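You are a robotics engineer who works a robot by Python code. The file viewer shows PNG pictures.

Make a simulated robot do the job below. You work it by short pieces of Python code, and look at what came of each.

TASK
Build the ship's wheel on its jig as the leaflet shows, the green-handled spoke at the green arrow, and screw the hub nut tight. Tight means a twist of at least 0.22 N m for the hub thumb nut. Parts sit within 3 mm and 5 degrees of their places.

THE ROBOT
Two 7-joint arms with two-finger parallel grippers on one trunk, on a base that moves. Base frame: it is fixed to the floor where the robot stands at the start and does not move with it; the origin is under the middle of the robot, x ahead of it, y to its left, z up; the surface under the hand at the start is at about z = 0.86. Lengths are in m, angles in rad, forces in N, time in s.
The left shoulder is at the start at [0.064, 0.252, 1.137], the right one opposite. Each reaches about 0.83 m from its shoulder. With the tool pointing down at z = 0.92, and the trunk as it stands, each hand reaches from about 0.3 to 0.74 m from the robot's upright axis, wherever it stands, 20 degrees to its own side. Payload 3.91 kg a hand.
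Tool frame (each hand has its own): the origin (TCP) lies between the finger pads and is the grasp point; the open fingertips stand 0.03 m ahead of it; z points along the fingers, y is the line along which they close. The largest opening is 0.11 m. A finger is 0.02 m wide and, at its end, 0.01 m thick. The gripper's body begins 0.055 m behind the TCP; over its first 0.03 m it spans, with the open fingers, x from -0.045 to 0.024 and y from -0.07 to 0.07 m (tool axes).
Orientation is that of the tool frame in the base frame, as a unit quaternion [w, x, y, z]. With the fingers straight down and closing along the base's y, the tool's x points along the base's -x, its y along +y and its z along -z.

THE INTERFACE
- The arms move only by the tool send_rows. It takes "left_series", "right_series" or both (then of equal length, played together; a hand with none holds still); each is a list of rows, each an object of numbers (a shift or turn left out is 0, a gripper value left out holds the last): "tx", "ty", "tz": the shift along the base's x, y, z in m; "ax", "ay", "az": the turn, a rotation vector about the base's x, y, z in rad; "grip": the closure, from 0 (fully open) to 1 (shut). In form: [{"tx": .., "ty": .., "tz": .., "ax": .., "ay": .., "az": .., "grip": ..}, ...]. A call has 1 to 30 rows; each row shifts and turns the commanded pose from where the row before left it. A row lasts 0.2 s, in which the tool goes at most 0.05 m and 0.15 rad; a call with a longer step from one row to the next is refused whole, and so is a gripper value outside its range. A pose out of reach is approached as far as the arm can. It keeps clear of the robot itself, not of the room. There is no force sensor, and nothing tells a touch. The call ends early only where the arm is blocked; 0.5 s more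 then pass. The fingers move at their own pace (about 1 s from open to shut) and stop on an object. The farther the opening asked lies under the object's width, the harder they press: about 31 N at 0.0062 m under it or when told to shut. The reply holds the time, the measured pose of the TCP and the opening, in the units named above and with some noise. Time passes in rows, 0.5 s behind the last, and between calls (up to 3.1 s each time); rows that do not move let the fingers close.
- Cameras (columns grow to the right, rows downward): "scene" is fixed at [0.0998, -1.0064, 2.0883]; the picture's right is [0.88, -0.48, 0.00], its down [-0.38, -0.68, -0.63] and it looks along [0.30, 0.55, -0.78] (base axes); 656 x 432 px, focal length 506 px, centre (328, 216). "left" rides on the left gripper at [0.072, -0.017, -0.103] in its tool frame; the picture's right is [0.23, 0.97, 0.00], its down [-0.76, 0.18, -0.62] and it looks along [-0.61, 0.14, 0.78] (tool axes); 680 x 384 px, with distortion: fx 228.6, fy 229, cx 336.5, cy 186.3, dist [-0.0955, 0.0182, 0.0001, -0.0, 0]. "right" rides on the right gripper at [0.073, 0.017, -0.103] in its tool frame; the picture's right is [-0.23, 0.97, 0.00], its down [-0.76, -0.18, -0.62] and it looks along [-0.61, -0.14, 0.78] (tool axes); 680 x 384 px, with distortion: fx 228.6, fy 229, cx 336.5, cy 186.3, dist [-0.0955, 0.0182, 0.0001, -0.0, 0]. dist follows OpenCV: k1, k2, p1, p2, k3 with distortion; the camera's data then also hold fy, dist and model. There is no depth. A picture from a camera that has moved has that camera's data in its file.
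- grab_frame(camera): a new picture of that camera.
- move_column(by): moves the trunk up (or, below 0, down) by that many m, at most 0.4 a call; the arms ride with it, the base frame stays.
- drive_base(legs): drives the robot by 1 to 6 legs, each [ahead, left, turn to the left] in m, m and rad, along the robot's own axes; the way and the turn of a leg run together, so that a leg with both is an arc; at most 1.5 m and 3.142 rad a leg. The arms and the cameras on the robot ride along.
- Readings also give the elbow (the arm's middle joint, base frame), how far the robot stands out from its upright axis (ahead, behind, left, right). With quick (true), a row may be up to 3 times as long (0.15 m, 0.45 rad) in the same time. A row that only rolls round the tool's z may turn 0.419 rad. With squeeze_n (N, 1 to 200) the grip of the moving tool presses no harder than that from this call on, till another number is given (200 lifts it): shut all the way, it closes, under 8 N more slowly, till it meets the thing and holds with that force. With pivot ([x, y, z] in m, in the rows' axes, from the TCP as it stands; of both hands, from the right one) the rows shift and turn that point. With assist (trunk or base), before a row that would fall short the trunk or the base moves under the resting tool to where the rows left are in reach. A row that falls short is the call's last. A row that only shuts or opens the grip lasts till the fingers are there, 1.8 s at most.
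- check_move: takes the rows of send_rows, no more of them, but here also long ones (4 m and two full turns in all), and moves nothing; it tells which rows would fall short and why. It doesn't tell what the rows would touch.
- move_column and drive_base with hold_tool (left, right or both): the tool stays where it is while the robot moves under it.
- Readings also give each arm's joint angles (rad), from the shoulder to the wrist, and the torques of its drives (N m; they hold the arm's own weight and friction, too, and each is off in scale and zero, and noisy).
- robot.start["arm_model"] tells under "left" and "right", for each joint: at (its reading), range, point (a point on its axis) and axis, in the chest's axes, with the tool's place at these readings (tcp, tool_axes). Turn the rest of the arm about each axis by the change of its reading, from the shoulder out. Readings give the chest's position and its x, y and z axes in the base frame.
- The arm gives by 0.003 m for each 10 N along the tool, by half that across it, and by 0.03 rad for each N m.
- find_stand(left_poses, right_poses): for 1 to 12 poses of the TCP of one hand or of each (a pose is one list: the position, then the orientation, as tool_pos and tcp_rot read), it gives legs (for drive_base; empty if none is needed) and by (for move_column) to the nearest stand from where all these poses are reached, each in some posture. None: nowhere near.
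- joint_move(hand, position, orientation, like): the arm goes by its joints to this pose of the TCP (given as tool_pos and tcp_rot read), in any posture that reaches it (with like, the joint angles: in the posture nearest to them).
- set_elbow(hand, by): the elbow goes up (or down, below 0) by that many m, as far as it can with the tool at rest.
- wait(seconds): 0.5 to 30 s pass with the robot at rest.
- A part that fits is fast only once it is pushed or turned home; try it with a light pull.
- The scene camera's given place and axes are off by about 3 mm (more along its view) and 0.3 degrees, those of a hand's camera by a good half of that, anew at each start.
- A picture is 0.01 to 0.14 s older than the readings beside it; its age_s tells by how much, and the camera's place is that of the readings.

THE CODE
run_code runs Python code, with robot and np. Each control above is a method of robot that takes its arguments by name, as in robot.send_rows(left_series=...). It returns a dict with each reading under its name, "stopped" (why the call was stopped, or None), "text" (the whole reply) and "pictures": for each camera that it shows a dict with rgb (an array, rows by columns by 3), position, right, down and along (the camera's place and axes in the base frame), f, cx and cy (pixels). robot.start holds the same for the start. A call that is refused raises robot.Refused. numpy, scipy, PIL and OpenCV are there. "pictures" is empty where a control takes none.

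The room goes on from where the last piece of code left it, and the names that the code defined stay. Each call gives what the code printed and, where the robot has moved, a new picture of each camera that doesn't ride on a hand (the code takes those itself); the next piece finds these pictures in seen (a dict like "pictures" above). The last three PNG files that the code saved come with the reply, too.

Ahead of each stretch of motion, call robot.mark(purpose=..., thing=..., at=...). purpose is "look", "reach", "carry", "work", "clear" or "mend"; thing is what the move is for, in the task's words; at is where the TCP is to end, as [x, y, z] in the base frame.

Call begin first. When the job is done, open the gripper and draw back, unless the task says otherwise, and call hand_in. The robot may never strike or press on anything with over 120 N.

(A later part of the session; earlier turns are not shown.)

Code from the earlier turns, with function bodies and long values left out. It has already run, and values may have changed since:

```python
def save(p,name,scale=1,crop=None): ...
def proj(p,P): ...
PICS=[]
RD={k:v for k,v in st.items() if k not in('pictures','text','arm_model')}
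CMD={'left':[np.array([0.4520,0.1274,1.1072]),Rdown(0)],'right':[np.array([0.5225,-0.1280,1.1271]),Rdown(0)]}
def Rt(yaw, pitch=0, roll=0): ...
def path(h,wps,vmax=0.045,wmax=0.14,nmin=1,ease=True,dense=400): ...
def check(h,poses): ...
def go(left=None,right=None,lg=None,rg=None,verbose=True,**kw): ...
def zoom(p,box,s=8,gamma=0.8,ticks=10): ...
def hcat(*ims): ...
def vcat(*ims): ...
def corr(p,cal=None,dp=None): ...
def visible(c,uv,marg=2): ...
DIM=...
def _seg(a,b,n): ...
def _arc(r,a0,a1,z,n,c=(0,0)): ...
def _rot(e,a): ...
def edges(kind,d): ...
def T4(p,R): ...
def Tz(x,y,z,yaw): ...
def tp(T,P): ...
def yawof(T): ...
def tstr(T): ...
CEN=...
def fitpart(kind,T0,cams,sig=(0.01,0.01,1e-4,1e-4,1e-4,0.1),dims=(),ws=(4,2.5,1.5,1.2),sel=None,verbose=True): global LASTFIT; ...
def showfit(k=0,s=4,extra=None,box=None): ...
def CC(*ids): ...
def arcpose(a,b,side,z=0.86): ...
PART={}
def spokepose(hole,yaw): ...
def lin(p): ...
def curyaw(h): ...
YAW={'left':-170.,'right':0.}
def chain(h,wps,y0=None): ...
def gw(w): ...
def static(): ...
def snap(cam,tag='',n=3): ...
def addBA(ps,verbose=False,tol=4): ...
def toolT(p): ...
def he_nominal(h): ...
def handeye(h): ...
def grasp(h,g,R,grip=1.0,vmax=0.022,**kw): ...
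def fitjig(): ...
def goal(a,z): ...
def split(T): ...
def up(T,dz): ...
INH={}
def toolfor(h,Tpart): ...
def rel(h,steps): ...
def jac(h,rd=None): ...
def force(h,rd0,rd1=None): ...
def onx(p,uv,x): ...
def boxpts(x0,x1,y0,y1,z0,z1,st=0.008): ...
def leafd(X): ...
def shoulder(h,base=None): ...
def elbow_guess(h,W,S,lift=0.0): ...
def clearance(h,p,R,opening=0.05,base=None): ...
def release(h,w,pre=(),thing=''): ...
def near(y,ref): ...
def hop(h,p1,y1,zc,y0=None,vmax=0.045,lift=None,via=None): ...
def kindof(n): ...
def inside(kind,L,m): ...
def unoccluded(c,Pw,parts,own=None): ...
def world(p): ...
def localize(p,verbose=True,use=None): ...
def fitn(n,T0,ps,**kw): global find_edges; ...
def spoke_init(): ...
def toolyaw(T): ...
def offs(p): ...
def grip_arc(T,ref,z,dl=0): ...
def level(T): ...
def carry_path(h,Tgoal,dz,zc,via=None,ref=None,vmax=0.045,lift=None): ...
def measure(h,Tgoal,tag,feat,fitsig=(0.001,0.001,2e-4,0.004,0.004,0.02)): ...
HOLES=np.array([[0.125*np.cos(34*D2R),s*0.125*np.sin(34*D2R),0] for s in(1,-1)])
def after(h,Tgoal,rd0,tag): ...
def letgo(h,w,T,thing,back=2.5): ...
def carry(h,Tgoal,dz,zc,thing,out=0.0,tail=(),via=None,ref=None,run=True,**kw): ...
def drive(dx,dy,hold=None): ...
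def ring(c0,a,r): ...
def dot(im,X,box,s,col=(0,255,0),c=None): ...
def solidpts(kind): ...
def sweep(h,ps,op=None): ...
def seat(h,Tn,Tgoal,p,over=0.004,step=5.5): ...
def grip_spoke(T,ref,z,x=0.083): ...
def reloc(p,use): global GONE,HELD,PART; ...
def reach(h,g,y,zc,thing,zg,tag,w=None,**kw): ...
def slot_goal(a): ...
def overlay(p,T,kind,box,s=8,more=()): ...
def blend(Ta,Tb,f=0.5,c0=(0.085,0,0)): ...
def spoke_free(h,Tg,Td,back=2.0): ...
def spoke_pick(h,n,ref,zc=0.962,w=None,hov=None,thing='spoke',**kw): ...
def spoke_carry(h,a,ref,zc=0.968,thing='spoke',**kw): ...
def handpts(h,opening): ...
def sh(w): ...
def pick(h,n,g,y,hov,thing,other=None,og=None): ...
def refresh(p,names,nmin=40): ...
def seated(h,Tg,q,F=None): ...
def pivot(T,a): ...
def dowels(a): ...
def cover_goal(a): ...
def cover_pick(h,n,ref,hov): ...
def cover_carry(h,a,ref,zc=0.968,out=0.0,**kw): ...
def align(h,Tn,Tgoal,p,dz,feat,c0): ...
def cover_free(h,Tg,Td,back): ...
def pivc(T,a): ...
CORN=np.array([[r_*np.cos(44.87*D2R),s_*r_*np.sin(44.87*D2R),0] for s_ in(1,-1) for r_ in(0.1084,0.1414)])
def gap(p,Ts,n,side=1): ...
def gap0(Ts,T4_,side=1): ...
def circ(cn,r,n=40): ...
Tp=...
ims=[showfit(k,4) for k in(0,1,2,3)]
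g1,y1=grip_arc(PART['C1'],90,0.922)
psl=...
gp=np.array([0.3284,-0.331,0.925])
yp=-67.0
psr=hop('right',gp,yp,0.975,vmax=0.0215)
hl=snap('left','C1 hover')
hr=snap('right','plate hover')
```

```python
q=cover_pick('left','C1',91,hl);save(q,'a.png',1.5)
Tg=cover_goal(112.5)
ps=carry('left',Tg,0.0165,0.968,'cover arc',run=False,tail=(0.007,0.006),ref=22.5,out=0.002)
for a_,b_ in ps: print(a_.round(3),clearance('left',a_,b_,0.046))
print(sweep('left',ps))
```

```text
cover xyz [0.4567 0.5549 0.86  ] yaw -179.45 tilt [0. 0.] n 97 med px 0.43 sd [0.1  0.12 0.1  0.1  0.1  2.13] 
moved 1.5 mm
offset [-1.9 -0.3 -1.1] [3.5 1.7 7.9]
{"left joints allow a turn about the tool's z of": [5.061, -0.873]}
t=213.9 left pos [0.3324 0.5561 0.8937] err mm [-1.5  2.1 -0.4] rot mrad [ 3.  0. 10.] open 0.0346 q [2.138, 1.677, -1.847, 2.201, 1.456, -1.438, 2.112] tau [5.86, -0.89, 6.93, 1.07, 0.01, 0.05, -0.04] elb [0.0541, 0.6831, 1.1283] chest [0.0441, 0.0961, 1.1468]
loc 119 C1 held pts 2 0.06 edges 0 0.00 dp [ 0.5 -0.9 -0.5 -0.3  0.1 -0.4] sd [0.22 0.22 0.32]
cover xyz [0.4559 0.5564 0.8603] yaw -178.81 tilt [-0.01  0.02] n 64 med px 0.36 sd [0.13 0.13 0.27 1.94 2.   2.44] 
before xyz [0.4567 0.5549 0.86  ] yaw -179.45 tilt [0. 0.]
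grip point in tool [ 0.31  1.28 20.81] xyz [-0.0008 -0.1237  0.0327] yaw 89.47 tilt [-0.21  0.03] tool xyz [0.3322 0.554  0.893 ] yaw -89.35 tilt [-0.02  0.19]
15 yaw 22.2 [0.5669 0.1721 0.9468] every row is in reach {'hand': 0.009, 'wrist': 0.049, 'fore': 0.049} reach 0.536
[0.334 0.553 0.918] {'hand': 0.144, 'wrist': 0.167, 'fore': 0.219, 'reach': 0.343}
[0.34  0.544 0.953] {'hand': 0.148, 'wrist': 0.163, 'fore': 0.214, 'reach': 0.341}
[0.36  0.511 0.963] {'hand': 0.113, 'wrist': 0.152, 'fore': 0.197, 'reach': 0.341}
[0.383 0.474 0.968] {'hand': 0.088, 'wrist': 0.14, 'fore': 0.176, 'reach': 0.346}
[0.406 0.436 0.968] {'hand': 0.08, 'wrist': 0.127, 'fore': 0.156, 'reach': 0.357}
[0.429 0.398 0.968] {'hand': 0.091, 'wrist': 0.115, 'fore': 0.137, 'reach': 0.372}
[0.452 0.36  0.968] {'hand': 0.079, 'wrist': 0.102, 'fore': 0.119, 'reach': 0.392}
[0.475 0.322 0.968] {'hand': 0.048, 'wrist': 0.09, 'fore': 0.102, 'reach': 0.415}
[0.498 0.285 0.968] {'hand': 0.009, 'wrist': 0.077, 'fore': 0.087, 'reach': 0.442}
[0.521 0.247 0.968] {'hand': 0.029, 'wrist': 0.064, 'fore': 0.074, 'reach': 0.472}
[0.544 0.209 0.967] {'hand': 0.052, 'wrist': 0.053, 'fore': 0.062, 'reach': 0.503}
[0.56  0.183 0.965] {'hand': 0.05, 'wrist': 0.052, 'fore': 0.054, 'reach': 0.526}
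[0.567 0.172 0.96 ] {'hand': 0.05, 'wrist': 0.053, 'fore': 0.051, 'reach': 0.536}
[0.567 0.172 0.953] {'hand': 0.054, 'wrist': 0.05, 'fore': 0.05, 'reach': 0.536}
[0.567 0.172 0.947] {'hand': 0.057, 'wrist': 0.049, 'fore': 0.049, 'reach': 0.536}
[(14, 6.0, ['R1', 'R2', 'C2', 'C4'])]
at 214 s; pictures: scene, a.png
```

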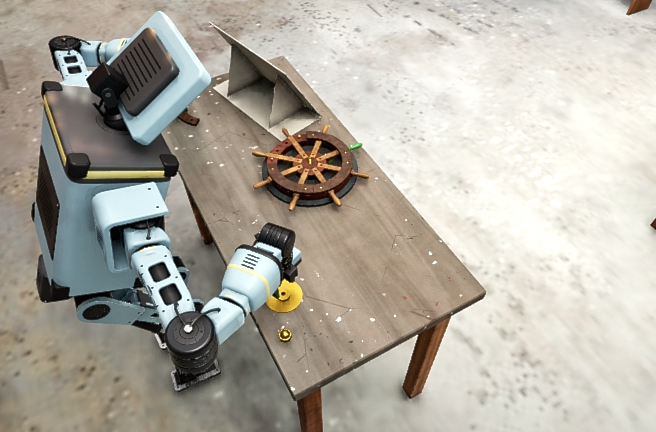

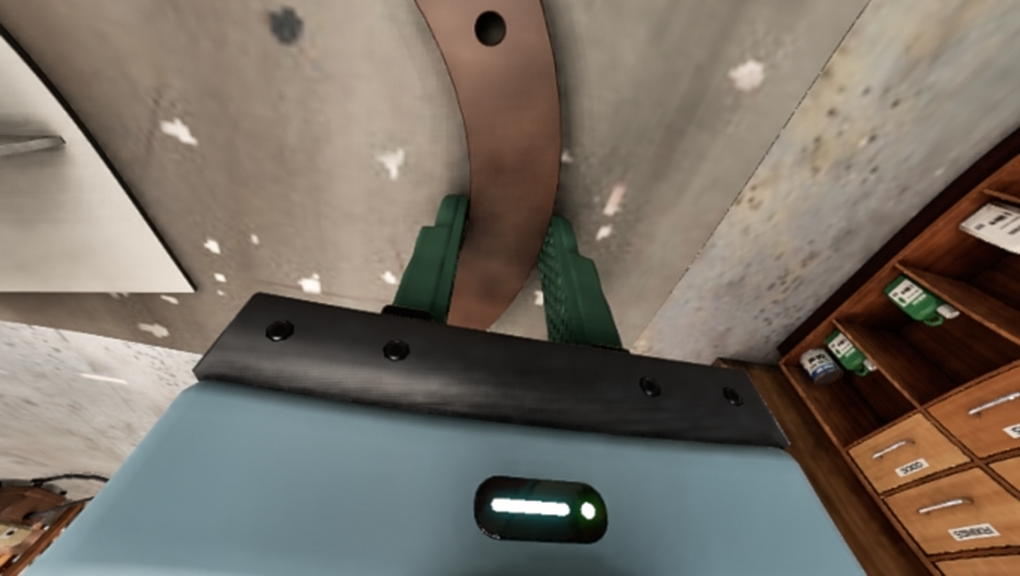

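```python
via=[((0.365,0.46,0.968),70),((0.42,0.30,0.968),40),((0.50,0.195,0.968),25)]
ps=carry('left',Tg,0.0165,0.968,'cover arc',run=False,tail=(0.007,0.006),ref=22.5,out=0.002,via=via)
Xh=tp(INH['left'],solidpts('cover'))
for a_,b_ in ps: print(a_.round(3),clearance('left',a_,b_,0.046),round(float(leafd(Xh@b_.as_matrix().T+a_).min()),3))
print(sweep('left',ps))
```

```text
16 yaw 22.2 [0.5669 0.1721 0.9468] every row is in reach {'hand': 0.05, 'wrist': 0.049, 'fore': 0.049} reach 0.536
[0.334 0.553 0.918] {'hand': 0.144, 'wrist': 0.167, 'fore': 0.219, 'reach': 0.343} 0.154
[0.339 0.545 0.953] {'hand': 0.148, 'wrist': 0.164, 'fore': 0.215, 'reach': 0.34} 0.15
[0.349 0.511 0.963] {'hand': 0.123, 'wrist': 0.163, 'fore': 0.207, 'reach': 0.332} 0.123
[0.362 0.47  0.968] {'hand': 0.108, 'wrist': 0.161, 'fore': 0.195, 'reach': 0.325} 0.108
[0.374 0.43  0.968] {'hand': 0.108, 'wrist': 0.16, 'fore': 0.183, 'reach': 0.324} 0.108
[0.387 0.388 0.968] {'hand': 0.128, 'wrist': 0.159, 'fore': 0.171, 'reach': 0.329} 0.128
[0.401 0.347 0.968] {'hand': 0.125, 'wrist': 0.157, 'fore': 0.16, 'reach': 0.34} 0.125
[0.417 0.306 0.968] {'hand': 0.089, 'wrist': 0.15, 'fore': 0.148, 'reach': 0.359} 0.089
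[0.437 0.268 0.968] {'hand': 0.065, 'wrist': 0.14, 'fore': 0.134, 'reach': 0.385} 0.065
[0.459 0.231 0.968] {'hand': 0.065, 'wrist': 0.127, 'fore': 0.121, 'reach': 0.416} 0.065
[0.49  0.2   0.968] {'hand': 0.089, 'wrist': 0.105, 'fore': 0.102, 'reach': 0.454} 0.089
[0.532 0.19  0.967] {'hand': 0.07, 'wrist': 0.072, 'fore': 0.074, 'reach': 0.497} 0.097
[0.561 0.183 0.964] {'hand': 0.05, 'wrist': 0.052, 'fore': 0.054, 'reach': 0.527} 0.093
[0.567 0.172 0.96 ] {'hand': 0.05, 'wrist': 0.053, 'fore': 0.051, 'reach': 0.536} 0.099
[0.567 0.172 0.953] {'hand': 0.054, 'wrist': 0.05, 'fore': 0.05, 'reach': 0.536} 0.102
[0.567 0.172 0.947] {'hand': 0.057, 'wrist': 0.049, 'fore': 0.049, 'reach': 0.536} 0.104
[(15, 6.0, ['R1', 'R2', 'C2', 'C4'])]
at 214 s; pictures: scene
```

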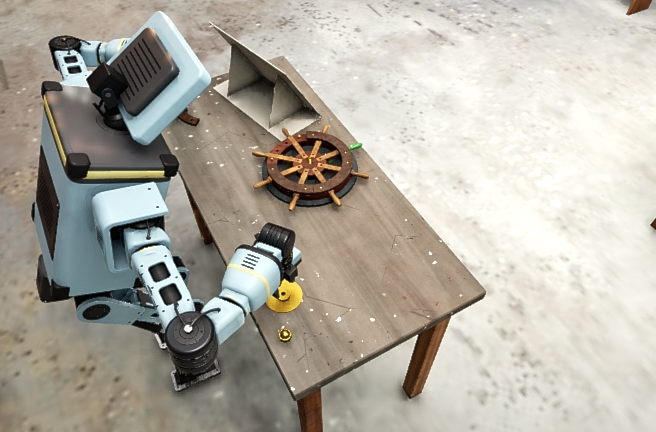

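```python
via=[((0.365,0.46,0.968),70),((0.42,0.30,0.968),40),((0.51,0.187,0.968),25)]
ps=carry('left',Tg,0.0165,0.968,'cover arc',run=False,tail=(0.007,0.006),ref=22.5,out=0.002,via=via)
d=dowels(112.5);F=np.r_[np.c_[d[:,:2],[0.908,0.908]],tp(PART['C4'],CORN[:2]+[0,0,0.012]),tp(PART['C2'],CORN[2:]+[0,0,0.012])];print(F.round(3))
c0=corr(q);HE=handeye('left')
for k,(a_,b_) in enumerate(ps):
    Tt=T4(a_,b_);Tc=Tt@HE;c_=dict(c0);c_.update(position=Tc[:3,3],right=Tc[:3,0],down=Tc[:3,1],along=Tc[:3,2])
    uv=proj(c_,F);print(k,a_.round(3),visible(c_,uv,4).astype(int),unoccluded(c_,F,{'C1':Tt@INH['left']}).astype(int),uv[:2].round(0).tolist())
```

```text
16 yaw 22.2 [0.5669 0.1721 0.9468] every row is in reach {'hand': 0.049, 'wrist': 0.049, 'fore': 0.049} reach 0.536
[[0.511 0.125 0.908]
 [0.639 0.179 0.908]
 [0.656 0.156 0.91 ]
 [0.669 0.187 0.91 ]
 [0.515 0.098 0.91 ]
 [0.485 0.11  0.91 ]]
0 [0.334 0.553 0.918] [0 0 0 0 0 0] [1 1 1 1 1 1] [[-10000.0, 835.0], [-10000.0, 1222.0]]
1 [0.339 0.545 0.953] [0 0 0 0 0 0] [1 1 1 1 1 1] [[-10000.0, 2138.0], [-10000.0, 6266.0]]
2 [0.35  0.511 0.963] [0 0 0 0 0 0] [1 1 1 1 1 1] [[-10000.0, 12906.0], [-10000.0, 282293.0]]
3 [0.362 0.469 0.968] [0 0 0 0 0 0] [1 1 1 1 1 1] [[-10000.0, 671148.0], [-10000.0, -257570359.0]]
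4 [0.375 0.428 0.968] [0 0 0 0 0 0] [1 1 1 1 1 1] [[-10000.0, -147326456.0], [-26497.0, -15931.0]]
5 [0.387 0.386 0.968] [0 0 0 0 0 0] [1 1 1 1 1 1] [[-18210.0, -17828.0], [-777.0, -272.0]]
6 [0.401 0.345 0.968] [0 0 0 0 0 0] [1 1 1 1 1 1] [[-481.0, -446.0], [-49.0, 91.0]]
7 [0.418 0.305 0.968] [0 1 1 1 0 0] [1 1 1 1 1 1] [[27.0, -11.0], [68.0, 163.0]]
8 [0.437 0.266 0.968] [1 1 1 1 1 0] [1 1 1 1 1 1] [[117.0, 52.0], [130.0, 193.0]]
9 [0.46  0.228 0.968] [1 0 0 0 1 1] [1 1 1 1 1 1] [[182.0, 82.0], [182.0, 212.0]]
10 [0.489 0.196 0.968] [1 0 0 0 1 1] [1 1 1 1 1 1] [[240.0, 91.0], [231.0, 220.0]]
11 [0.531 0.186 0.967] [1 0 0 0 1 0] [1 1 1 0 1 0] [[279.0, 55.0], [264.0, 207.0]]
12 [0.561 0.183 0.964] [1 0 1 0 0 0] [0 1 1 0 1 0] [[305.0, 14.0], [282.0, 193.0]]
13 [0.567 0.172 0.96 ] [1 0 0 0 0 0] [0 0 1 0 0 0] [[324.0, 18.0], [295.0, 198.0]]
14 [0.567 0.172 0.953] [1 0 0 0 0 0] [0 0 1 0 0 0] [[324.0, 18.0], [294.0, 203.0]]
15 [0.567 0.172 0.947] [1 0 0 0 0 0] [0 0 1 0 0 0] [[323.0, 18.0], [293.0, 208.0]]
at 214 s; pictures: scene
```

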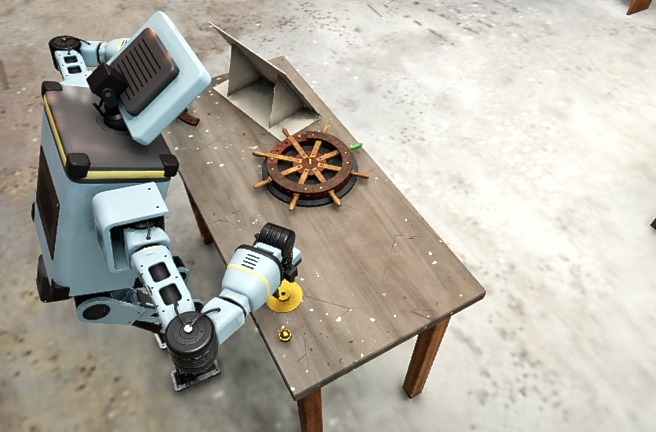

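```python
Tg,H,Tn=cover_carry('left',112.5,22.5,out=0.002,via=via)
print(gap0(Tn,PART['C2'],1),gap0(Tn,PART['C4'],-1))
for n in('C2','C4','C3','R1','R2'):
    T=fitn(n,PART[n],[H],sig=(0.0008,0.0008,1e-4,1e-4,1e-4,0.008),ws=(2,1.3));print(n,((tp(T,HOLES)-tp(PART[n],HOLES))*1000).round(2).tolist())
```

```text
xyz [0.6153 0.0561 0.8975] yaw 112.74 tilt [0. 0.] 0.13943216942727396
16 yaw 22.2 [0.5669 0.1721 0.9468] every row is in reach {'hand': 0.049, 'wrist': 0.049, 'fore': 0.049} reach 0.536
[(15, 6.0, ['R1', 'R2', 'C2', 'C4'])]
16 yaw 22.2 [0.5669 0.1721 0.9468] every row is in reach {'hand': 0.049, 'wrist': 0.049, 'fore': 0.049} reach 0.536
{"left joints allow a turn about the tool's z of": [4.363, -1.571]}
t=217.5 left pos [0.5663 0.1732 0.9469] err mm [-0.6  1.1  0.1] rot mrad [-1. -4. 11.] open 0.0346 q [2.114, 0.316, -1.689, 1.375, 1.658, -1.489, 1.447] tau [19.96, 0.09, 7.4, 0.02, -0.08, 0.14, 0.01] elb [0.3892, 0.4282, 1.1566] chest [0.0443, 0.096, 1.1465]
loc 120 C1 over pts 7 0.08 edges 641 0.30 dp [ 0.1 -0.4 -0.4  0.6 -0.4 -0.9] sd [0.12 0.11 0.08]
cover xyz [0.6141 0.0589 0.9131] yaw 113.23 tilt [-0.06  0.14] n 63 med px 0.21 sd [0.13 0.1  0.18 3.69 3.55 2.11] 
slip mm [[0.21, 0.24, 0.08], [0.21, 0.02, -0.06]]
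feature error mm (goal-now) [[1.78, -1.91, -15.28], [2.24, -3.01, -15.29]] dyaw -0.49
[0.97 0.62] [2.77 3.56]
cover xyz [0.6153 0.0562 0.8981] yaw -157.58 tilt [0.   0.01] n 0 med px nan sd [0.8 0.8 0.1 0.1 0.1 8. ] 
C2 [[0.0, 0.0, 0.0], [0.0, 0.0, 0.0]]
cover xyz [0.6125 0.0565 0.8983] yaw 22.03 tilt [ 0. -0.] n 49 med px 0.23 sd [0.41 0.15 0.1  0.1  0.1  5.27] 
C4 [[-0.62, 0.0, -0.01], [-0.91, -0.12, -0.01]]
cover xyz [0.6135 0.0563 0.898 ] yaw -67.45 tilt [-0.  0.] n 46 med px 0.20 sd [0.27 0.27 0.1  0.1  0.1  4.76] 
C3 [[0.03, 0.3, 0.01], [-0.04, 0.49, 0.01]]
rim xyz [0.6153 0.0559 0.872 ] yaw 157.60 tilt [0. 0.] n 0 med px nan sd [0.8 0.8 0.1 0.1 0.1 8. ] 
R1 [[0.0, 0.0, 0.0], [0.0, 0.0, 0.0]]
rim xyz [0.6143 0.0562 0.8717] yaw 67.37 tilt [ 0. -0.] n 0 med px nan sd [0.8 0.8 0.1 0.1 0.1 8. ] 
R2 [[0.0, 0.0, 0.0], [0.0, 0.0, 0.0]]
at 218 s; pictures: scene, over.png
```

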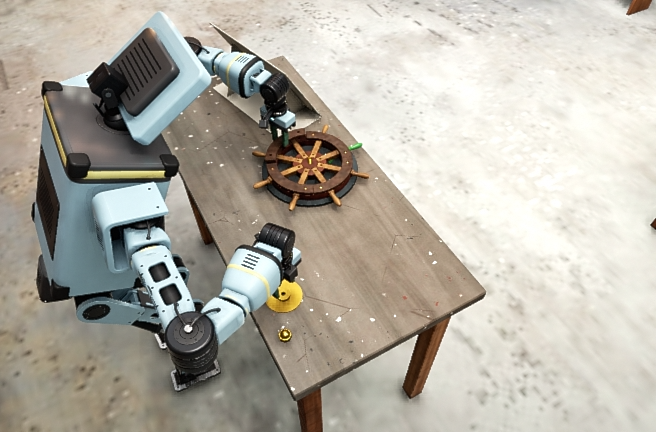

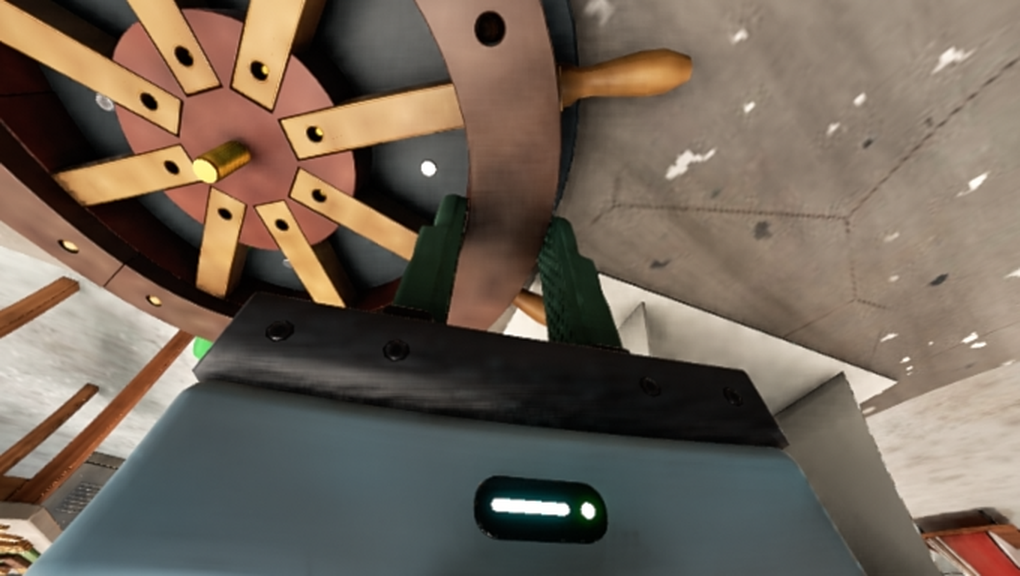

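```python
Tb=Tg@Tz(0.0025,-0.0002,0,0)
H,Tn=align('left',Tn,Tb,H,0.0137,HOLES,(0.125,0,0));d=dowels(112.5)
print('gap',gap0(Tn,PART['C2'],1),gap0(Tn,PART['C4'],-1),'corner z',tp(Tn,CORN)[:,2],'holes-dowels',((tp(Tn,HOLES)-d)*1000).round(2))
```

```text
align [  1.28   0.01 -15.23] dyaw -0.54
{"left joints allow a turn about the tool's z of": [4.363, -1.571]}
t=218.2 left pos [0.567  0.1726 0.9444] err mm [-1.1  0.5 -0.9] rot mrad [-2. -2. 12.] open 0.0346 q [2.11, 0.314, -1.689, 1.374, 1.656, -1.487, 1.436] tau [20.36, 1.02, 7.38, 0.26, -0.02, 0.1, -0.03] elb [0.3859, 0.4233, 1.1549] chest [0.0442, 0.096, 1.1465]
loc 121 C1 aligned pts 6 0.07 edges 637 0.30 dp [-0.1  0.7 -0.7  1.3 -0.6  1.4] sd [0.13 0.11 0.09]
cover xyz [0.6137 0.0576 0.9117] yaw 112.71 tilt [0.01 0.16] n 62 med px 0.22 sd [0.12 0.1  0.18 3.71 3.57 2.08] 
slip mm [[0.11, 0.09, 0.03], [0.11, -0.07, -0.03]]
feature error mm (goal-now) [[0.75, 0.87, -14.06], [0.72, 0.93, -13.88]] dyaw 0.03
gap [0.57 0.53] [1.66 2.16] corner z [0.9117 0.9116 0.9114 0.9113] holes-dowels [[-1.6   1.41 13.87]
 [-1.28  1.59 13.98]]
at 218 s; pictures: scene
```

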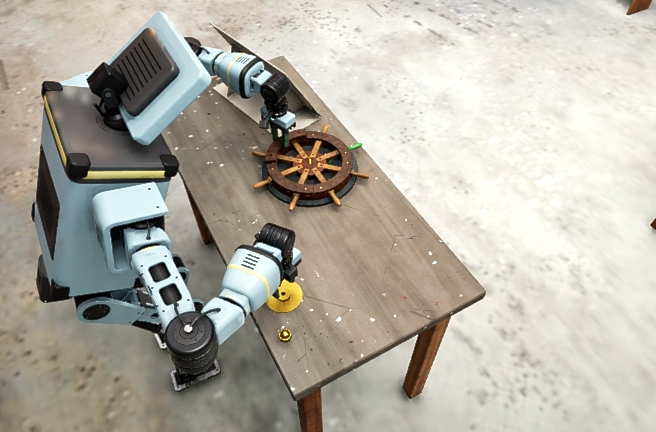

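```python
rd0=RD
go(left=rel('left',[(0.7,0.6,-0.3),(0,0,-2.5),(0,0,-0.2),(0.8,-2.0,0)]))
H,Tn=measure('left',Tg,'C1 between',HOLES);print(force('left',rd0).round(2))
print('gap',gap0(Tn,PART['C2'],1),gap0(Tn,PART['C4'],-1),'corner z',tp(Tn,CORN)[:,2],'holes-dowels',((tp(Tn,HOLES)-d)*1000).round(2))
save(zoom(H,(280,0,400,60),8),'a.png')
```

```text
{"left joints allow a turn about the tool's z of": [4.363, -1.571]}
t=219.3 left pos [0.5696 0.1717 0.9404] err mm [-0.   1.  -1.9] rot mrad [-2. -2. 12.] open 0.0346 q [2.103, 0.307, -1.689, 1.361, 1.651, -1.485, 1.435] tau [20.39, 0.75, 7.58, -0.11, 0.16, 0.12, -0.12] elb [0.3874, 0.421, 1.154] chest [0.0444, 0.0959, 1.1464]
loc 122 C1 between pts 6 0.06 edges 634 0.29 dp [-0.3 -0.   0.5  1.  -0.5 -0.6] sd [0.12 0.1  0.09]
cover xyz [0.6149 0.0564 0.9079] yaw 112.84 tilt [-0.05  0.1 ] n 60 med px 0.27 sd [0.13 0.1  0.18 3.72 3.57 2.16] 
slip mm [[0.07, 0.03, 0.06], [0.07, 0.14, -0.06]]
feature error mm (goal-now) [[0.47, -0.11, -10.22], [0.57, -0.34, -10.24]] dyaw -0.10
[ 2.83 -1.36  0.33  0.15  0.69 -0.09]
gap [-0.3 -0.4] [0.36 0.91] corner z [0.9078 0.9077 0.9078 0.9077] holes-dowels [[-0.64  0.04 10.01]
 [-0.4   0.41 10.36]]
at 219 s; pictures: scene, a.png
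```

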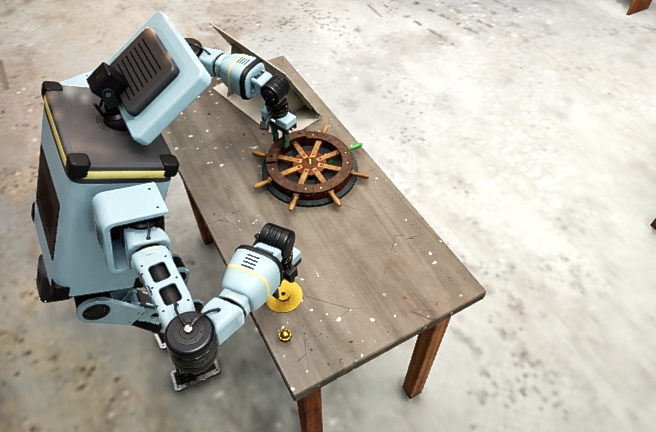

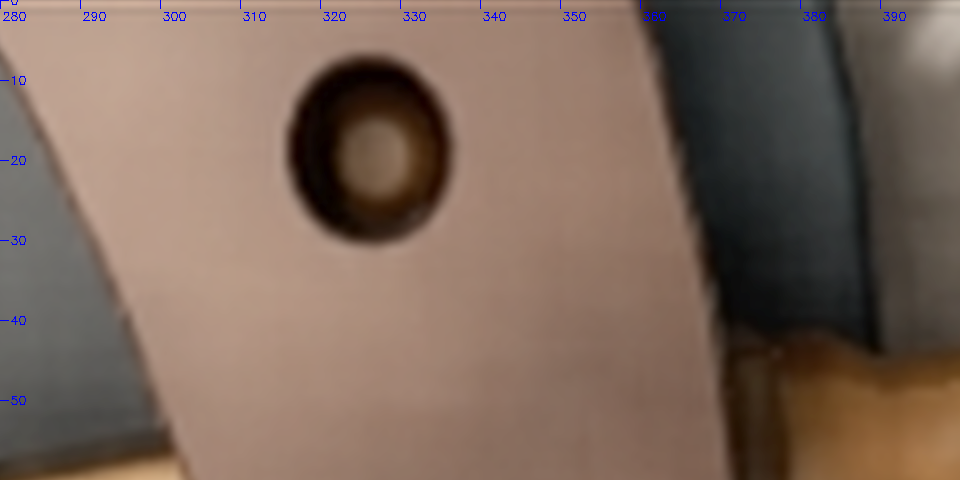

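```python
go(left=rel('left',[(0.3,-0.1,-2),(0,0,-4),(0,0,-4),(0,0,-4)]))
q,Td=after('left',Tg,rd0,'C1 down');save(q,'a.png',1.5);print(tstr(toolT(q)))
```

```text
{"left joints allow a turn about the tool's z of": [4.363, -1.571]}
t=220.3 left pos [0.5688 0.1721 0.9319] err mm [-1.1  1.5  3.6] rot mrad [ 0. -2. 10.] open 0.0345 q [2.086, 0.304, -1.693, 1.354, 1.637, -1.473, 1.428] tau [16.88, 0.44, 4.48, -0.44, -0.3, 0.14, -0.04] elb [0.3886, 0.4219, 1.1486] chest [0.0439, 0.0967, 1.1457]
wrench [ 5.52 -2.83 -8.2   0.66  0.78 -0.01]
loc 123 C1 down pts 4 0.11 edges 599 0.29 dp [-1.3 -0.5 -0.9  0.  -0.3 -0.3] sd [0.11 0.12 0.09]
cover xyz [0.6151 0.0557 0.8983] yaw 112.63 tilt [0.06 0.11] n 62 med px 0.25 sd [ 0.15  0.13  0.45 14.45 12.77  2.79] 
by hand pose, now-goal mm [[0.1, -0.2, 0.9], [0.1, -0.3, 0.7]]  by fit [[0.0, -0.2, 0.8], [0.1, -0.4, 0.6]]
xyz [0.5679 0.1701 0.931 ] yaw -157.77 tilt [ 0.13 -0.07]
at 220 s; pictures: scene, a.png
```

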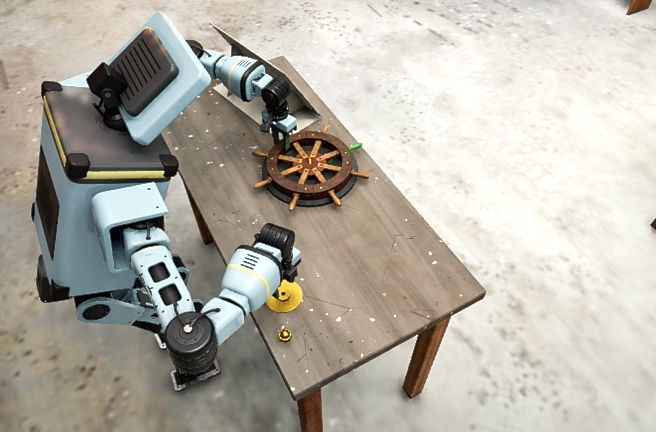

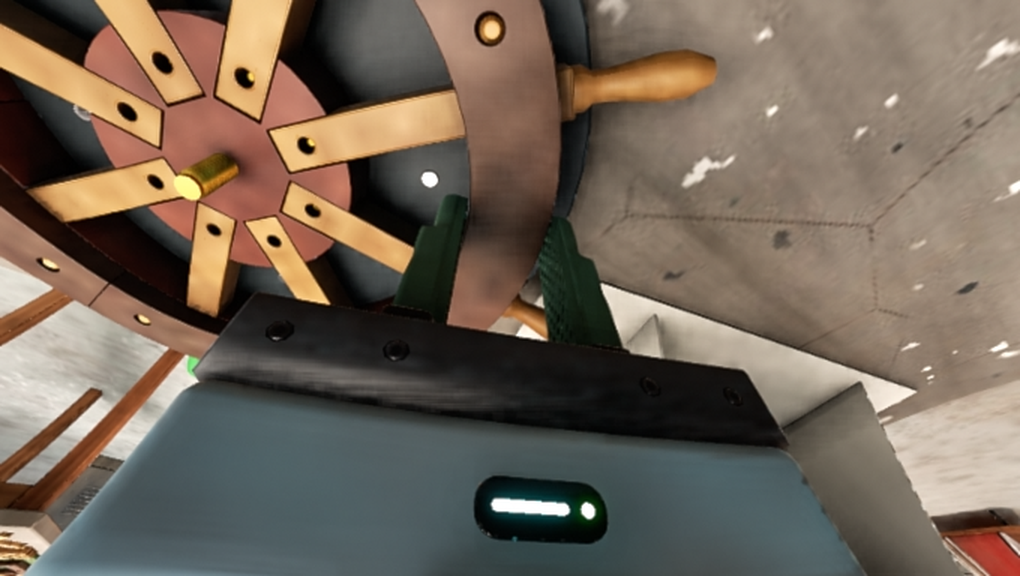

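```python
p=cover_free('left',Tg,Td,back=3)
c0=corr(p);HE=handeye('left');F=np.array([[0.6143,0.0556,0.912],[0.6143,0.0556,0.935],[0.565,0.056,0.9],[0.614,0.006,0.9]])
for pos in([0.44,0.24,1.0],[0.42,0.26,1.0],[0.42,0.22,1.0],[0.40,0.28,1.01]):
    for y in(22,10,0,-15):
        Tc=T4(pos,Rt(y))@HE;c_=dict(c0);c_.update(position=Tc[:3,3],right=Tc[:3,0],down=Tc[:3,1],along=Tc[:3,2]);uv=proj(c_,F)
        print(pos,y,visible(c_,uv,6).astype(int),uv[0].round(0),np.linalg.norm(Tc[:3,3]-F[0]).round(2),clearance('left',np.array(pos),Rt(y))['hand'])
```

```text
{"left joints allow a turn about the tool's z of": [4.363, -1.571]}
t=221.0 left pos [0.5686 0.1709 0.9295] err mm [-1.3  0.3 -1.8] rot mrad [ 0. -2. 10.] open 0.0464 q [2.084, 0.304, -1.695, 1.356, 1.635, -1.471, 1.431] tau [19.67, 0.81, 7.11, 0.11, 0.0, 0.15, -0.04] elb [0.3872, 0.421, 1.1457] chest [0.0452, 0.0956, 1.1452]
loc 124 C1 free pts 5 0.11 edges 595 0.26 dp [ 0.1  0.4 -0.9 -0.1 -0.6  0.6] sd [0.11 0.11 0.08]
cover xyz [0.615  0.0556 0.8982] yaw 112.54 tilt [0.01 0.  ] n 89 med px 0.27 sd [0.11 0.07 0.28 0.99 0.99 1.64] 
free, now-goal [[-0.0, -0.2, 0.7], [0.2, -0.6, 0.7]]
[0.44, 0.24, 1.0] 22 [1 1 1 1] [ 99. 155.] 0.34 0.133
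[0.44, 0.24, 1.0] 10 [1 1 1 1] [135. 192.] 0.35 0.137
[0.44, 0.24, 1.0] 0 [0 0 1 1] [165. 216.] 0.36 0.129
[0.44, 0.24, 1.0] -15 [0 0 0 0] [208. 243.] 0.37 0.12
[0.42, 0.26, 1.0] 22 [1 1 1 1] [ 80. 159.] 0.36 0.148
[0.42, 0.26, 1.0] 10 [1 1 1 1] [121. 198.] 0.37 0.152
[0.42, 0.26, 1.0] 0 [0 0 0 1] [153. 224.] 0.38 0.144
[0.42, 0.26, 1.0] -15 [0 0 0 0] [201. 251.] 0.39 0.135
[0.42, 0.22, 1.0] 22 [1 1 1 1] [118. 176.] 0.34 0.158
[0.42, 0.22, 1.0] 10 [0 0 1 1] [154. 208.] 0.35 0.162
[0.42, 0.22, 1.0] 0 [0 0 0 0] [183. 229.] 0.36 0.153
[0.42, 0.22, 1.0] -15 [0 0 0 0] [227. 251.] 0.37 0.144
[0.4, 0.28, 1.01] 22 [1 1 1 1] [ 69. 158.] 0.39 0.163
[0.4, 0.28, 1.01] 10 [1 1 1 1] [113. 199.] 0.4 0.167
[0.4, 0.28, 1.01] 0 [0 0 1 1] [148. 225.] 0.41 0.158
[0.4, 0.28, 1.01] -15 [0 0 0 0] [197. 253.] 0.42 0.149
at 221 s; pictures: scene
```

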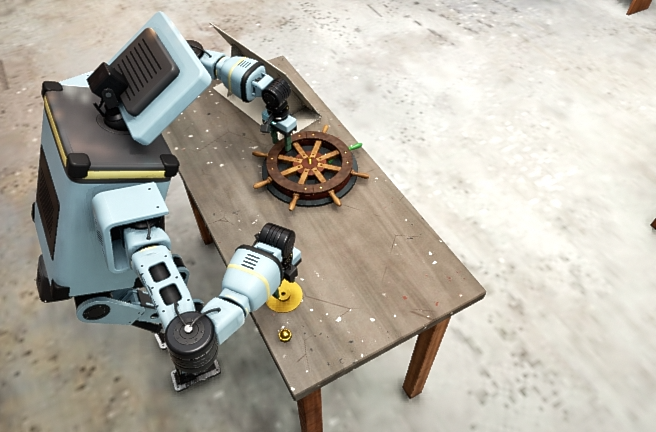

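```python
hr=snap('right','plate hover2');localize(hr)
Tp2=fitn('plate',PART['plate'],[hr],sig=(0.004,0.004,3e-4,1e-4,1e-4,1e-3),ws=(6,4,2.5,1.5,1.2));print(offs(hr),tstr(toolT(hr)));save(showfit(0,5),'a.png')
psl=path('left',[(CMD['left'][0]+[0,0,0.035],Rt(YAW['left'])),(np.r_[0.53,0.188,0.99],Rt(YAW['left'])),(np.r_[0.42,0.25,1.0],Rt(YAW['left']))])
print(len(psl),check('left',psl),sweep('left',psl),min(min(list(clearance('left',a_,b_,0.046).values())[:3]) for a_,b_ in psl))
```

```text
loc 125 plate hover2 pts 3 0.08 edges 0 0.00 dp [ 2.2  0.8  0.7  0.3 -0.7 -0.3] sd [0.27 0.24 0.46]
plate xyz [ 0.3283 -0.3312  0.86  ] yaw -0.00 tilt [-0. -0.] n 91 med px 0.16 sd [0.07 0.08 0.18 0.1  0.1  1.  ] 
(array([0.003 , 0.0012, 0.0015]), array([-0.005 ,  0.0019,  0.005 ])) xyz [ 0.3314 -0.3298  0.9265] yaw 113.29 tilt [-0.11 -0.29]
7 every row is in reach [(0, 6.0, ['C1'])] 0.047
at 221 s; pictures: scene, a.png
```

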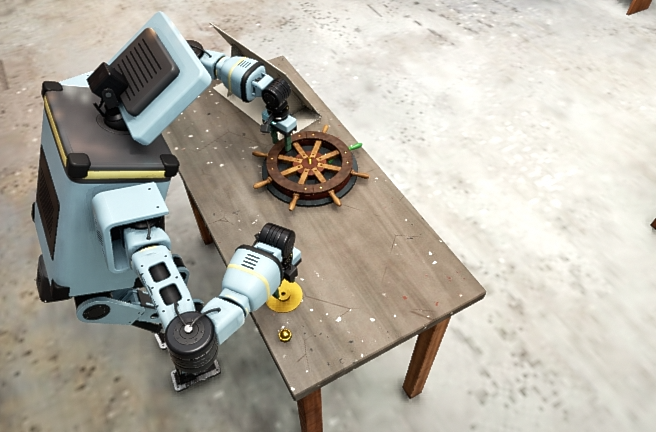

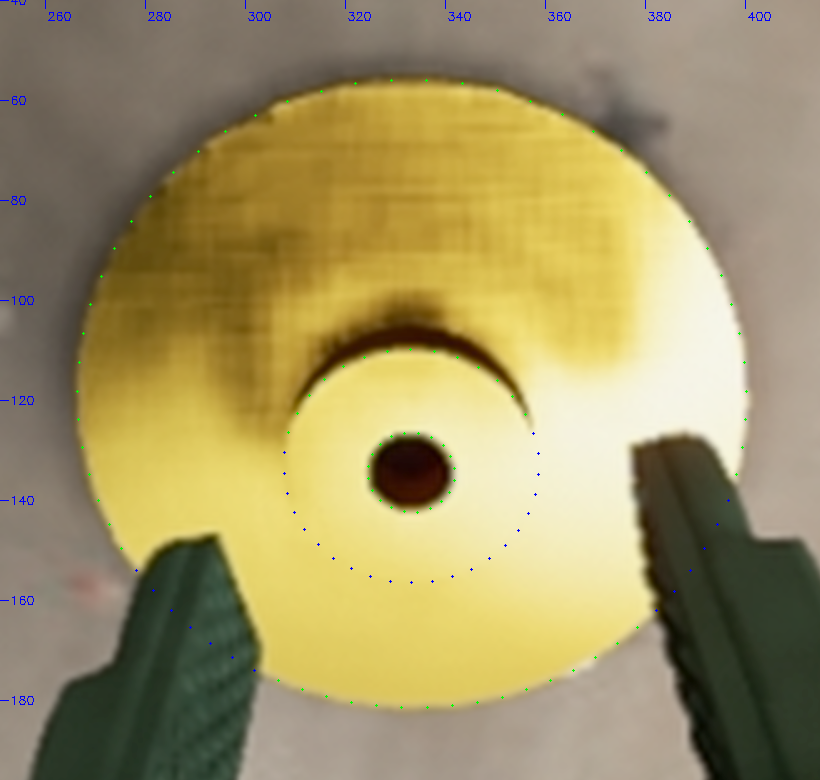

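```python
PART['plate']=Tp2
q=pick('right','plate',np.array([0.3283,-0.3312,0.8943]),-67.0,hr,'hub plate',other=psl);save(q,'a.png',1.5)
L0=snap('left','park',4);localize(L0);save(L0,'b.png',1.5);print(RD['right_opening'])
```

```text
offset [3.  1.2 1.5] [-5.   1.9  5. ]
{"left joints allow a turn about the tool's z of": [4.712, -1.222], "right joints allow a turn about the tool's z of": [4.189, -1.571]}
t=223.0 left pos [0.4184 0.25   0.9992] err mm [-1.6  0.  -0.8] rot mrad [ 0. -2. 10.] open 0.0464 q [2.25, 0.719, -1.63, 2.094, 1.742, -1.559, 1.754] tau [15.4, -0.49, 6.83, -1.03, 0.08, -0.02, -0.01] elb [0.3264, 0.5479, 1.1856] chest [0.0458, 0.0961, 1.1427]
t=223.0 right pos [ 0.327  -0.3298  0.896 ] err mm [1.7 2.6 2.4] rot mrad [-4.  5.  8.] open 0.0377 q [1.752, 1.655, -1.464, 2.295, -1.676, 1.422, -1.323] tau [4.89, 2.74, 7.79, 0.87, 0.09, 0.12, 0.09] elb [0.0686, -0.491, 1.1345] chest [0.0458, 0.0961, 1.1427]
loc 126 plate held pts 2 0.06 edges 0 0.00 dp [ 0.1 -0.3 -0.1 -0.1  0.  -0.2] sd [0.37 0.25 0.48]
plate xyz [ 0.3276 -0.3314  0.8602] yaw -0.01 tilt [0.03 0.01] n 77 med px 0.19 sd [ 0.07  0.07  0.16  1.94  1.85 50.  ] 
before xyz [ 0.3283 -0.3312  0.86  ] yaw -0.00 tilt [-0. -0.]
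grip point in tool [-0.6   0.22 26.09] xyz [-0.0006  0.0003  0.0361] yaw 113.31 tilt [-0.16 -0.37] tool xyz [ 0.3273 -0.3308  0.8963] yaw 113.30 tilt [-0.31 -0.3 ]
loc 127 park pts 12 0.06 edges 925 0.30 dp [-0.2 -0.3 -1.6  0.9  1.1  1.1] sd [0.13 0.16 0.11]
0.0377
at 223 s; pictures: scene, a.png, b.png
```

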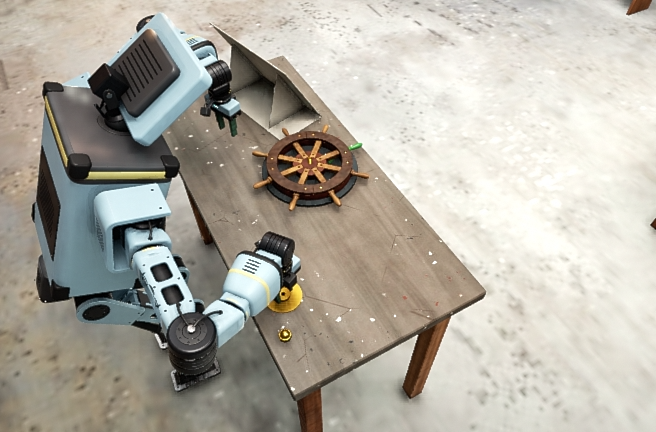

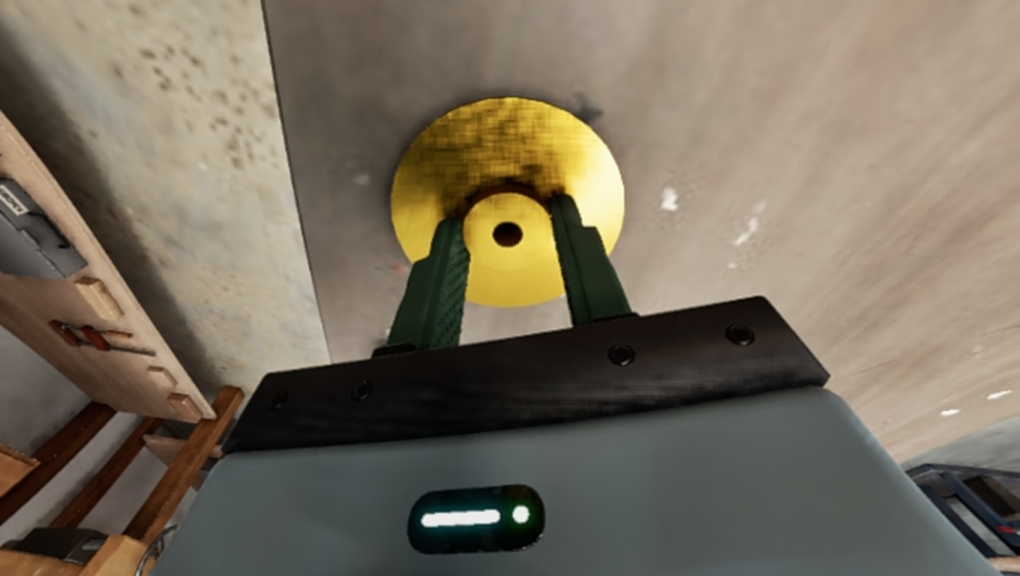

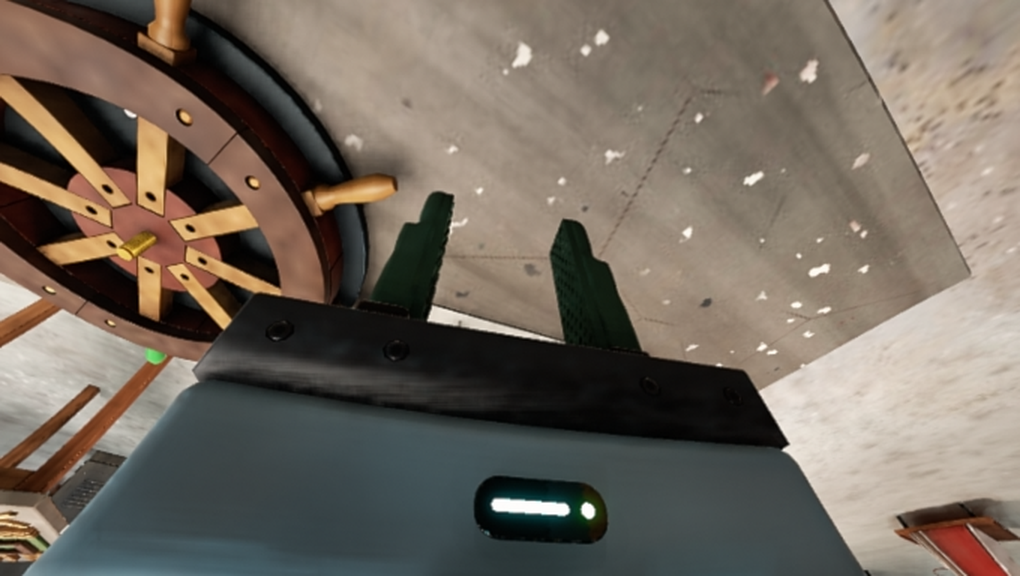

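```python
_edges0=edges
def edges(kind,d):
    if kind=='stud':
        e=_arc(d['r'],0,2*np.pi,0.0,24);return e[0],e[1]
    if kind=='nut':
        E=[];n=8;hw=d['a']*np.tan(np.pi/n)
        for k in range(n):
            E.append(_rot(_seg([d['a'],-hw,d['h']],[d['a'],hw,d['h']],6),k*2*np.pi/n));E.append(_rot(_seg([d['a'],-hw,0.0005],[d['a'],hw,0.0005],6),k*2*np.pi/n))
        return np.concatenate([e[0] for e in E]),np.concatenate([e[1] for e in E])
    return _edges0(kind,d)
DIM['stud']={'r':0.0052};CEN['stud']=[0,0,0]
ids=[104,107,112,114,115,120,122,124,127]
Tst=fitpart('stud',Tz(0.6143,0.0556,0.921,0),[corr(PICS[i]) for i in ids],sig=(0.003,0.003,0.004,1e-4,1e-4,1e-4),dims=('r',),ws=(4,3,2,1.5))
ims=[]
for k,i in enumerate(ids):
    c_=corr(PICS[i]);u=proj(c_,Tst[:3,3][None])[0].round().astype(int);ims.append(showfit(k,8,box=(u[0]-28,u[1]-26,u[0]+28,u[1]+22),extra=circ([Tst[0,3],Tst[1,3],0.898],0.006)))
save(vcat(hcat(*ims[:3]),hcat(*ims[3:6]),hcat(*ims[6:])),'stud.png');print(tstr(PART['hub']))
```

```text
stud xyz [0.6145 0.0564 0.921 ] yaw -0.00 tilt [-0.  0.] n 193 med px 0.12 sd [0.06 0.04 0.05 0.1  0.1  0.1 ] {'r': np.float64(0.005)}
xyz [0.6143 0.0555 0.8725] yaw 0.15 tilt [-0.  0.]
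at 223 s; pictures: stud.png
```

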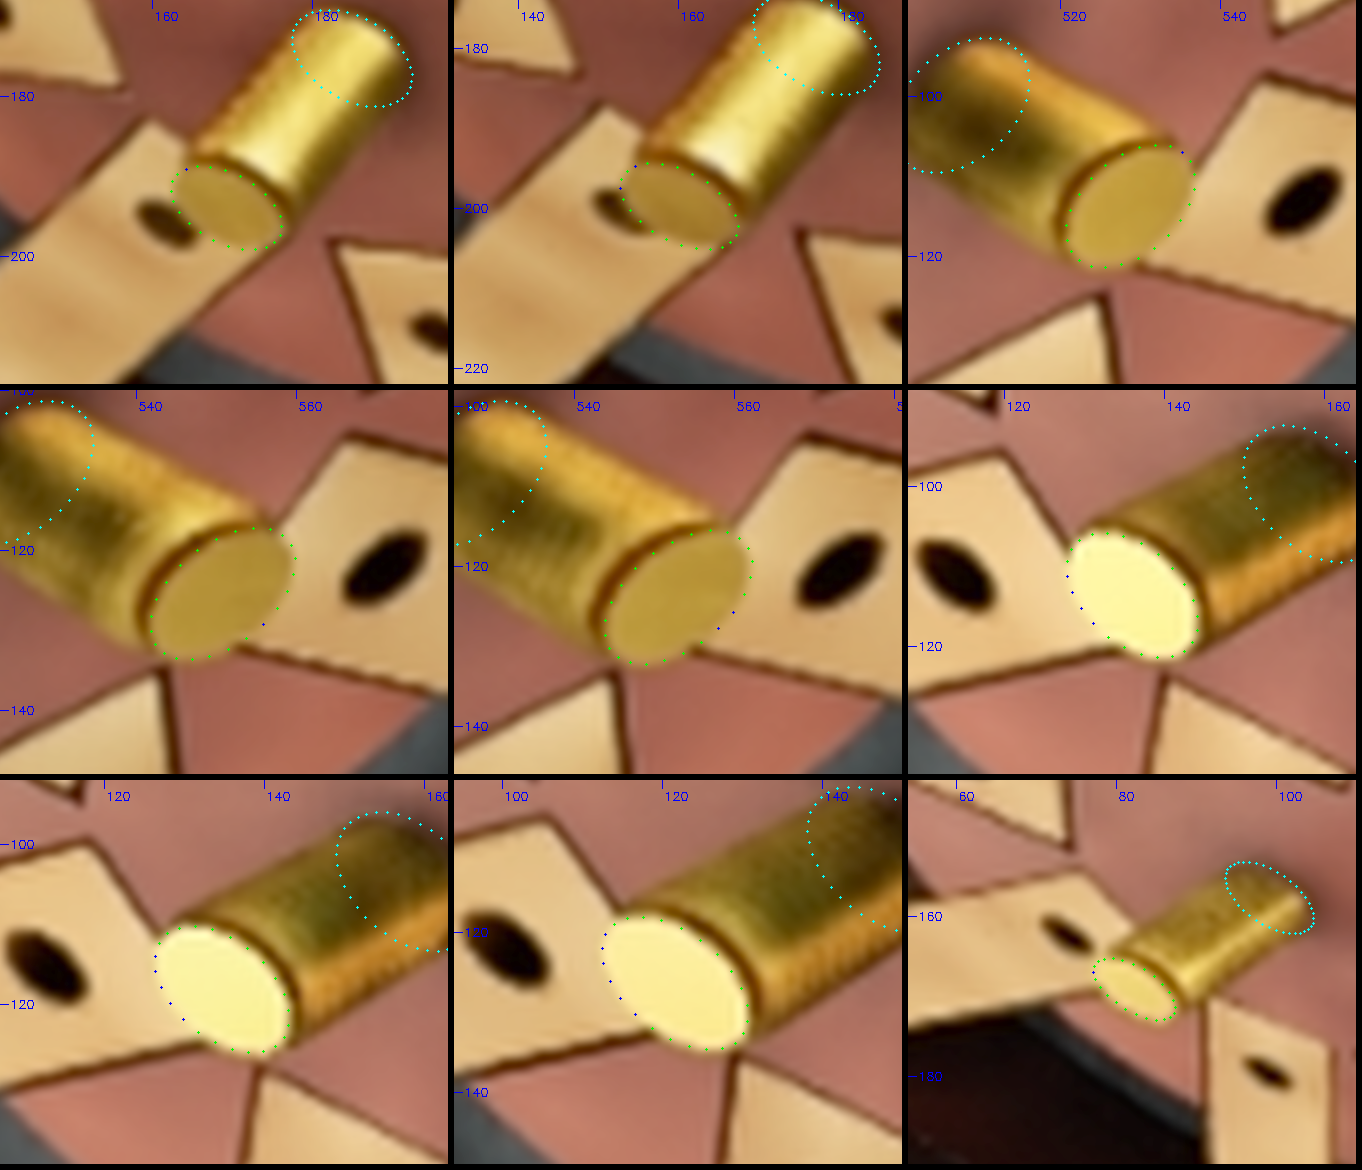

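```python
use=[PICS[i] for i in(107,108,112,115,120,124,127)]
for n in ['hub']+['S%d'%k for k in range(1,9)]:
    T=fitn(n,PART[n],use,sig=(0.001,0.001,2e-4,1e-4,1e-4,0.01),ws=(2,1.3),verbose=False);F=np.array([[0.04,0,0],[0.11,0,0]]) if n!='hub' else np.array([[0.0,0,0],[0.05,0,0]])
    print(n,sum(m[2].sum() for m in LASTFIT[2]),((tp(T,F)-tp(PART[n],F))*1000).round(1).tolist());PART[n]=T
for n in ['C1','C2','C3','C4']:
    T=fitn(n,PART[n],[PICS[i] for i in(123,124,127)],sig=(0.0007,0.0007,2e-4,1e-4,1e-4,0.005),ws=(2,1.3),verbose=False);print(n,sum(m[2].sum() for m in LASTFIT[2]),((tp(T,HOLES)-tp(PART[n],HOLES))*1000).round(1).tolist());PART[n]=T
STUD=Tst[:3,3].copy()
Tgp=Tz(STUD[0],STUD[1],0.898,yawof(PART['plate']))
ps=carry('right',Tgp,0.028,0.985,'hub plate',run=False,tail=(0.007,0.006));print(sweep('right',ps));print([a_.round(3).tolist() for a_,b_ in ps])
```

```text
hub 1178 [[0.3, 0.5, 0.4], [0.3, 0.3, 0.4]]
S1 267 [[-0.2, -0.1, -0.0], [-0.2, -0.1, -0.0]]
S2 339 [[0.1, 0.0, 0.0], [0.1, 0.0, 0.0]]
S3 309 [[0.3, 0.3, 0.2], [0.3, 0.3, 0.2]]
S4 304 [[0.5, 0.5, 0.2], [0.7, 0.3, 0.2]]
S5 301 [[0.0, -0.2, 0.0], [-0.2, -0.2, 0.0]]
S6 365 [[0.0, -0.0, 0.1], [-0.0, -0.1, 0.1]]
S7 308 [[-0.0, -0.1, 0.1], [-0.0, -0.3, 0.1]]
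S8 284 [[-0.1, -0.0, 0.0], [-0.1, -0.0, 0.0]]
C1 241 [[0.0, -0.0, 0.0], [-0.0, 0.1, 0.0]]
C2 80 [[-0.1, 0.7, 0.1], [-0.5, 0.5, 0.1]]
C3 109 [[-0.3, 0.4, 0.0], [-0.3, 0.4, 0.0]]
C4 167 [[-0.9, 0.0, -0.0], [-1.0, -0.0, -0.0]]
16 yaw -66.7 [0.6142 0.057  0.9621] every row is in reach {'hand': 0.07, 'wrist': 0.137, 'fore': 0.194} reach 0.59
[(15, 6.0, ['hub'])]
[[0.326, -0.332, 0.918], [0.329, -0.327, 0.961], [0.353, -0.295, 0.978], [0.379, -0.26, 0.983], [0.405, -0.225, 0.985], [0.431, -0.189, 0.985], [0.458, -0.154, 0.985], [0.484, -0.119, 0.985], [0.51, -0.083, 0.985], [0.536, -0.048, 0.985], [0.563, -0.013, 0.985], [0.589, 0.023, 0.983], [0.607, 0.047, 0.981], [0.614, 0.057, 0.975], [0.614, 0.057, 0.968], [0.614, 0.057, 0.962]]
at 223 s; pictures: scene
```

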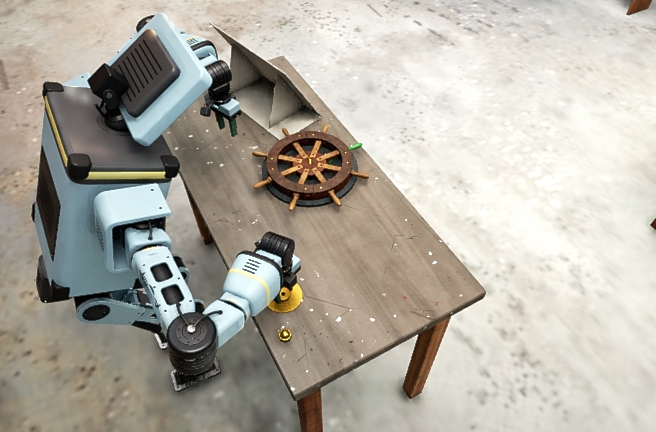

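```python
carry('right',Tgp,0.029,0.985,'hub plate',tail=(0.007,0.006))
O=np.array([[0,0,0.]])
H,Tn=measure('right',Tgp,'plate over',O,fitsig=(0.001,0.001,3e-4,0.02,0.02,1e-3));save(H,'a.png',1.5)
L1=snap('left','plate over',4);localize(L1);T2=fitn('plate',Tn,[L1,H],sig=(0.002,0.002,1e-3,0.02,0.02,1e-3),ws=(3,2,1.3));save(showfit(0,8),'b.png');print(RD['right_opening'])
```

```text
16 yaw -66.7 [0.6142 0.057  0.9631] every row is in reach {'hand': 0.07, 'wrist': 0.137, 'fore': 0.194} reach 0.59
{"right joints allow a turn about the tool's z of": [4.189, -1.745]}
t=226.7 right pos [0.6166 0.0585 0.9669] err mm [2.4 1.5 3.8] rot mrad [-5.  3.  8.] open 0.0377 q [1.998, 0.098, -1.417, 0.981, -1.689, 1.679, -1.107] tau [19.73, -0.08, 7.87, 1.19, 0.04, -0.09, -0.06] elb [0.3972, -0.1585, 1.1282] chest [0.0453, 0.097, 1.1466]
loc 128 plate over pts 4 0.16 edges 451 0.21 dp [ 0.4  0.9 -0.8 -0.3  0.6  0.6] sd [0.15 0.14 0.1 ]
plate xyz [0.6164 0.057  0.9295] yaw 0.37 tilt [0.01 0.38] n 86 med px 0.14 sd [0.07 0.07 0.15 3.5  4.   1.  ] 
slip mm [[0.05, 0.05, -0.21]]
feature error mm (goal-now) [[-1.9, -0.67, -31.48]] dyaw -0.38
loc 129 plate over pts 12 0.04 edges 567 0.21 dp [-0.2 -0.5 -1.2  1.1  1.1  1.1] sd [0.16 0.17 0.11]
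plate xyz [0.6164 0.0572 0.93  ] yaw 0.37 tilt [-0.17  0.13] n 171 med px 0.17 sd [0.06 0.06 0.08 1.79 2.13 1.  ] 
0.0377
at 227 s; pictures: scene, a.png, b.png
```

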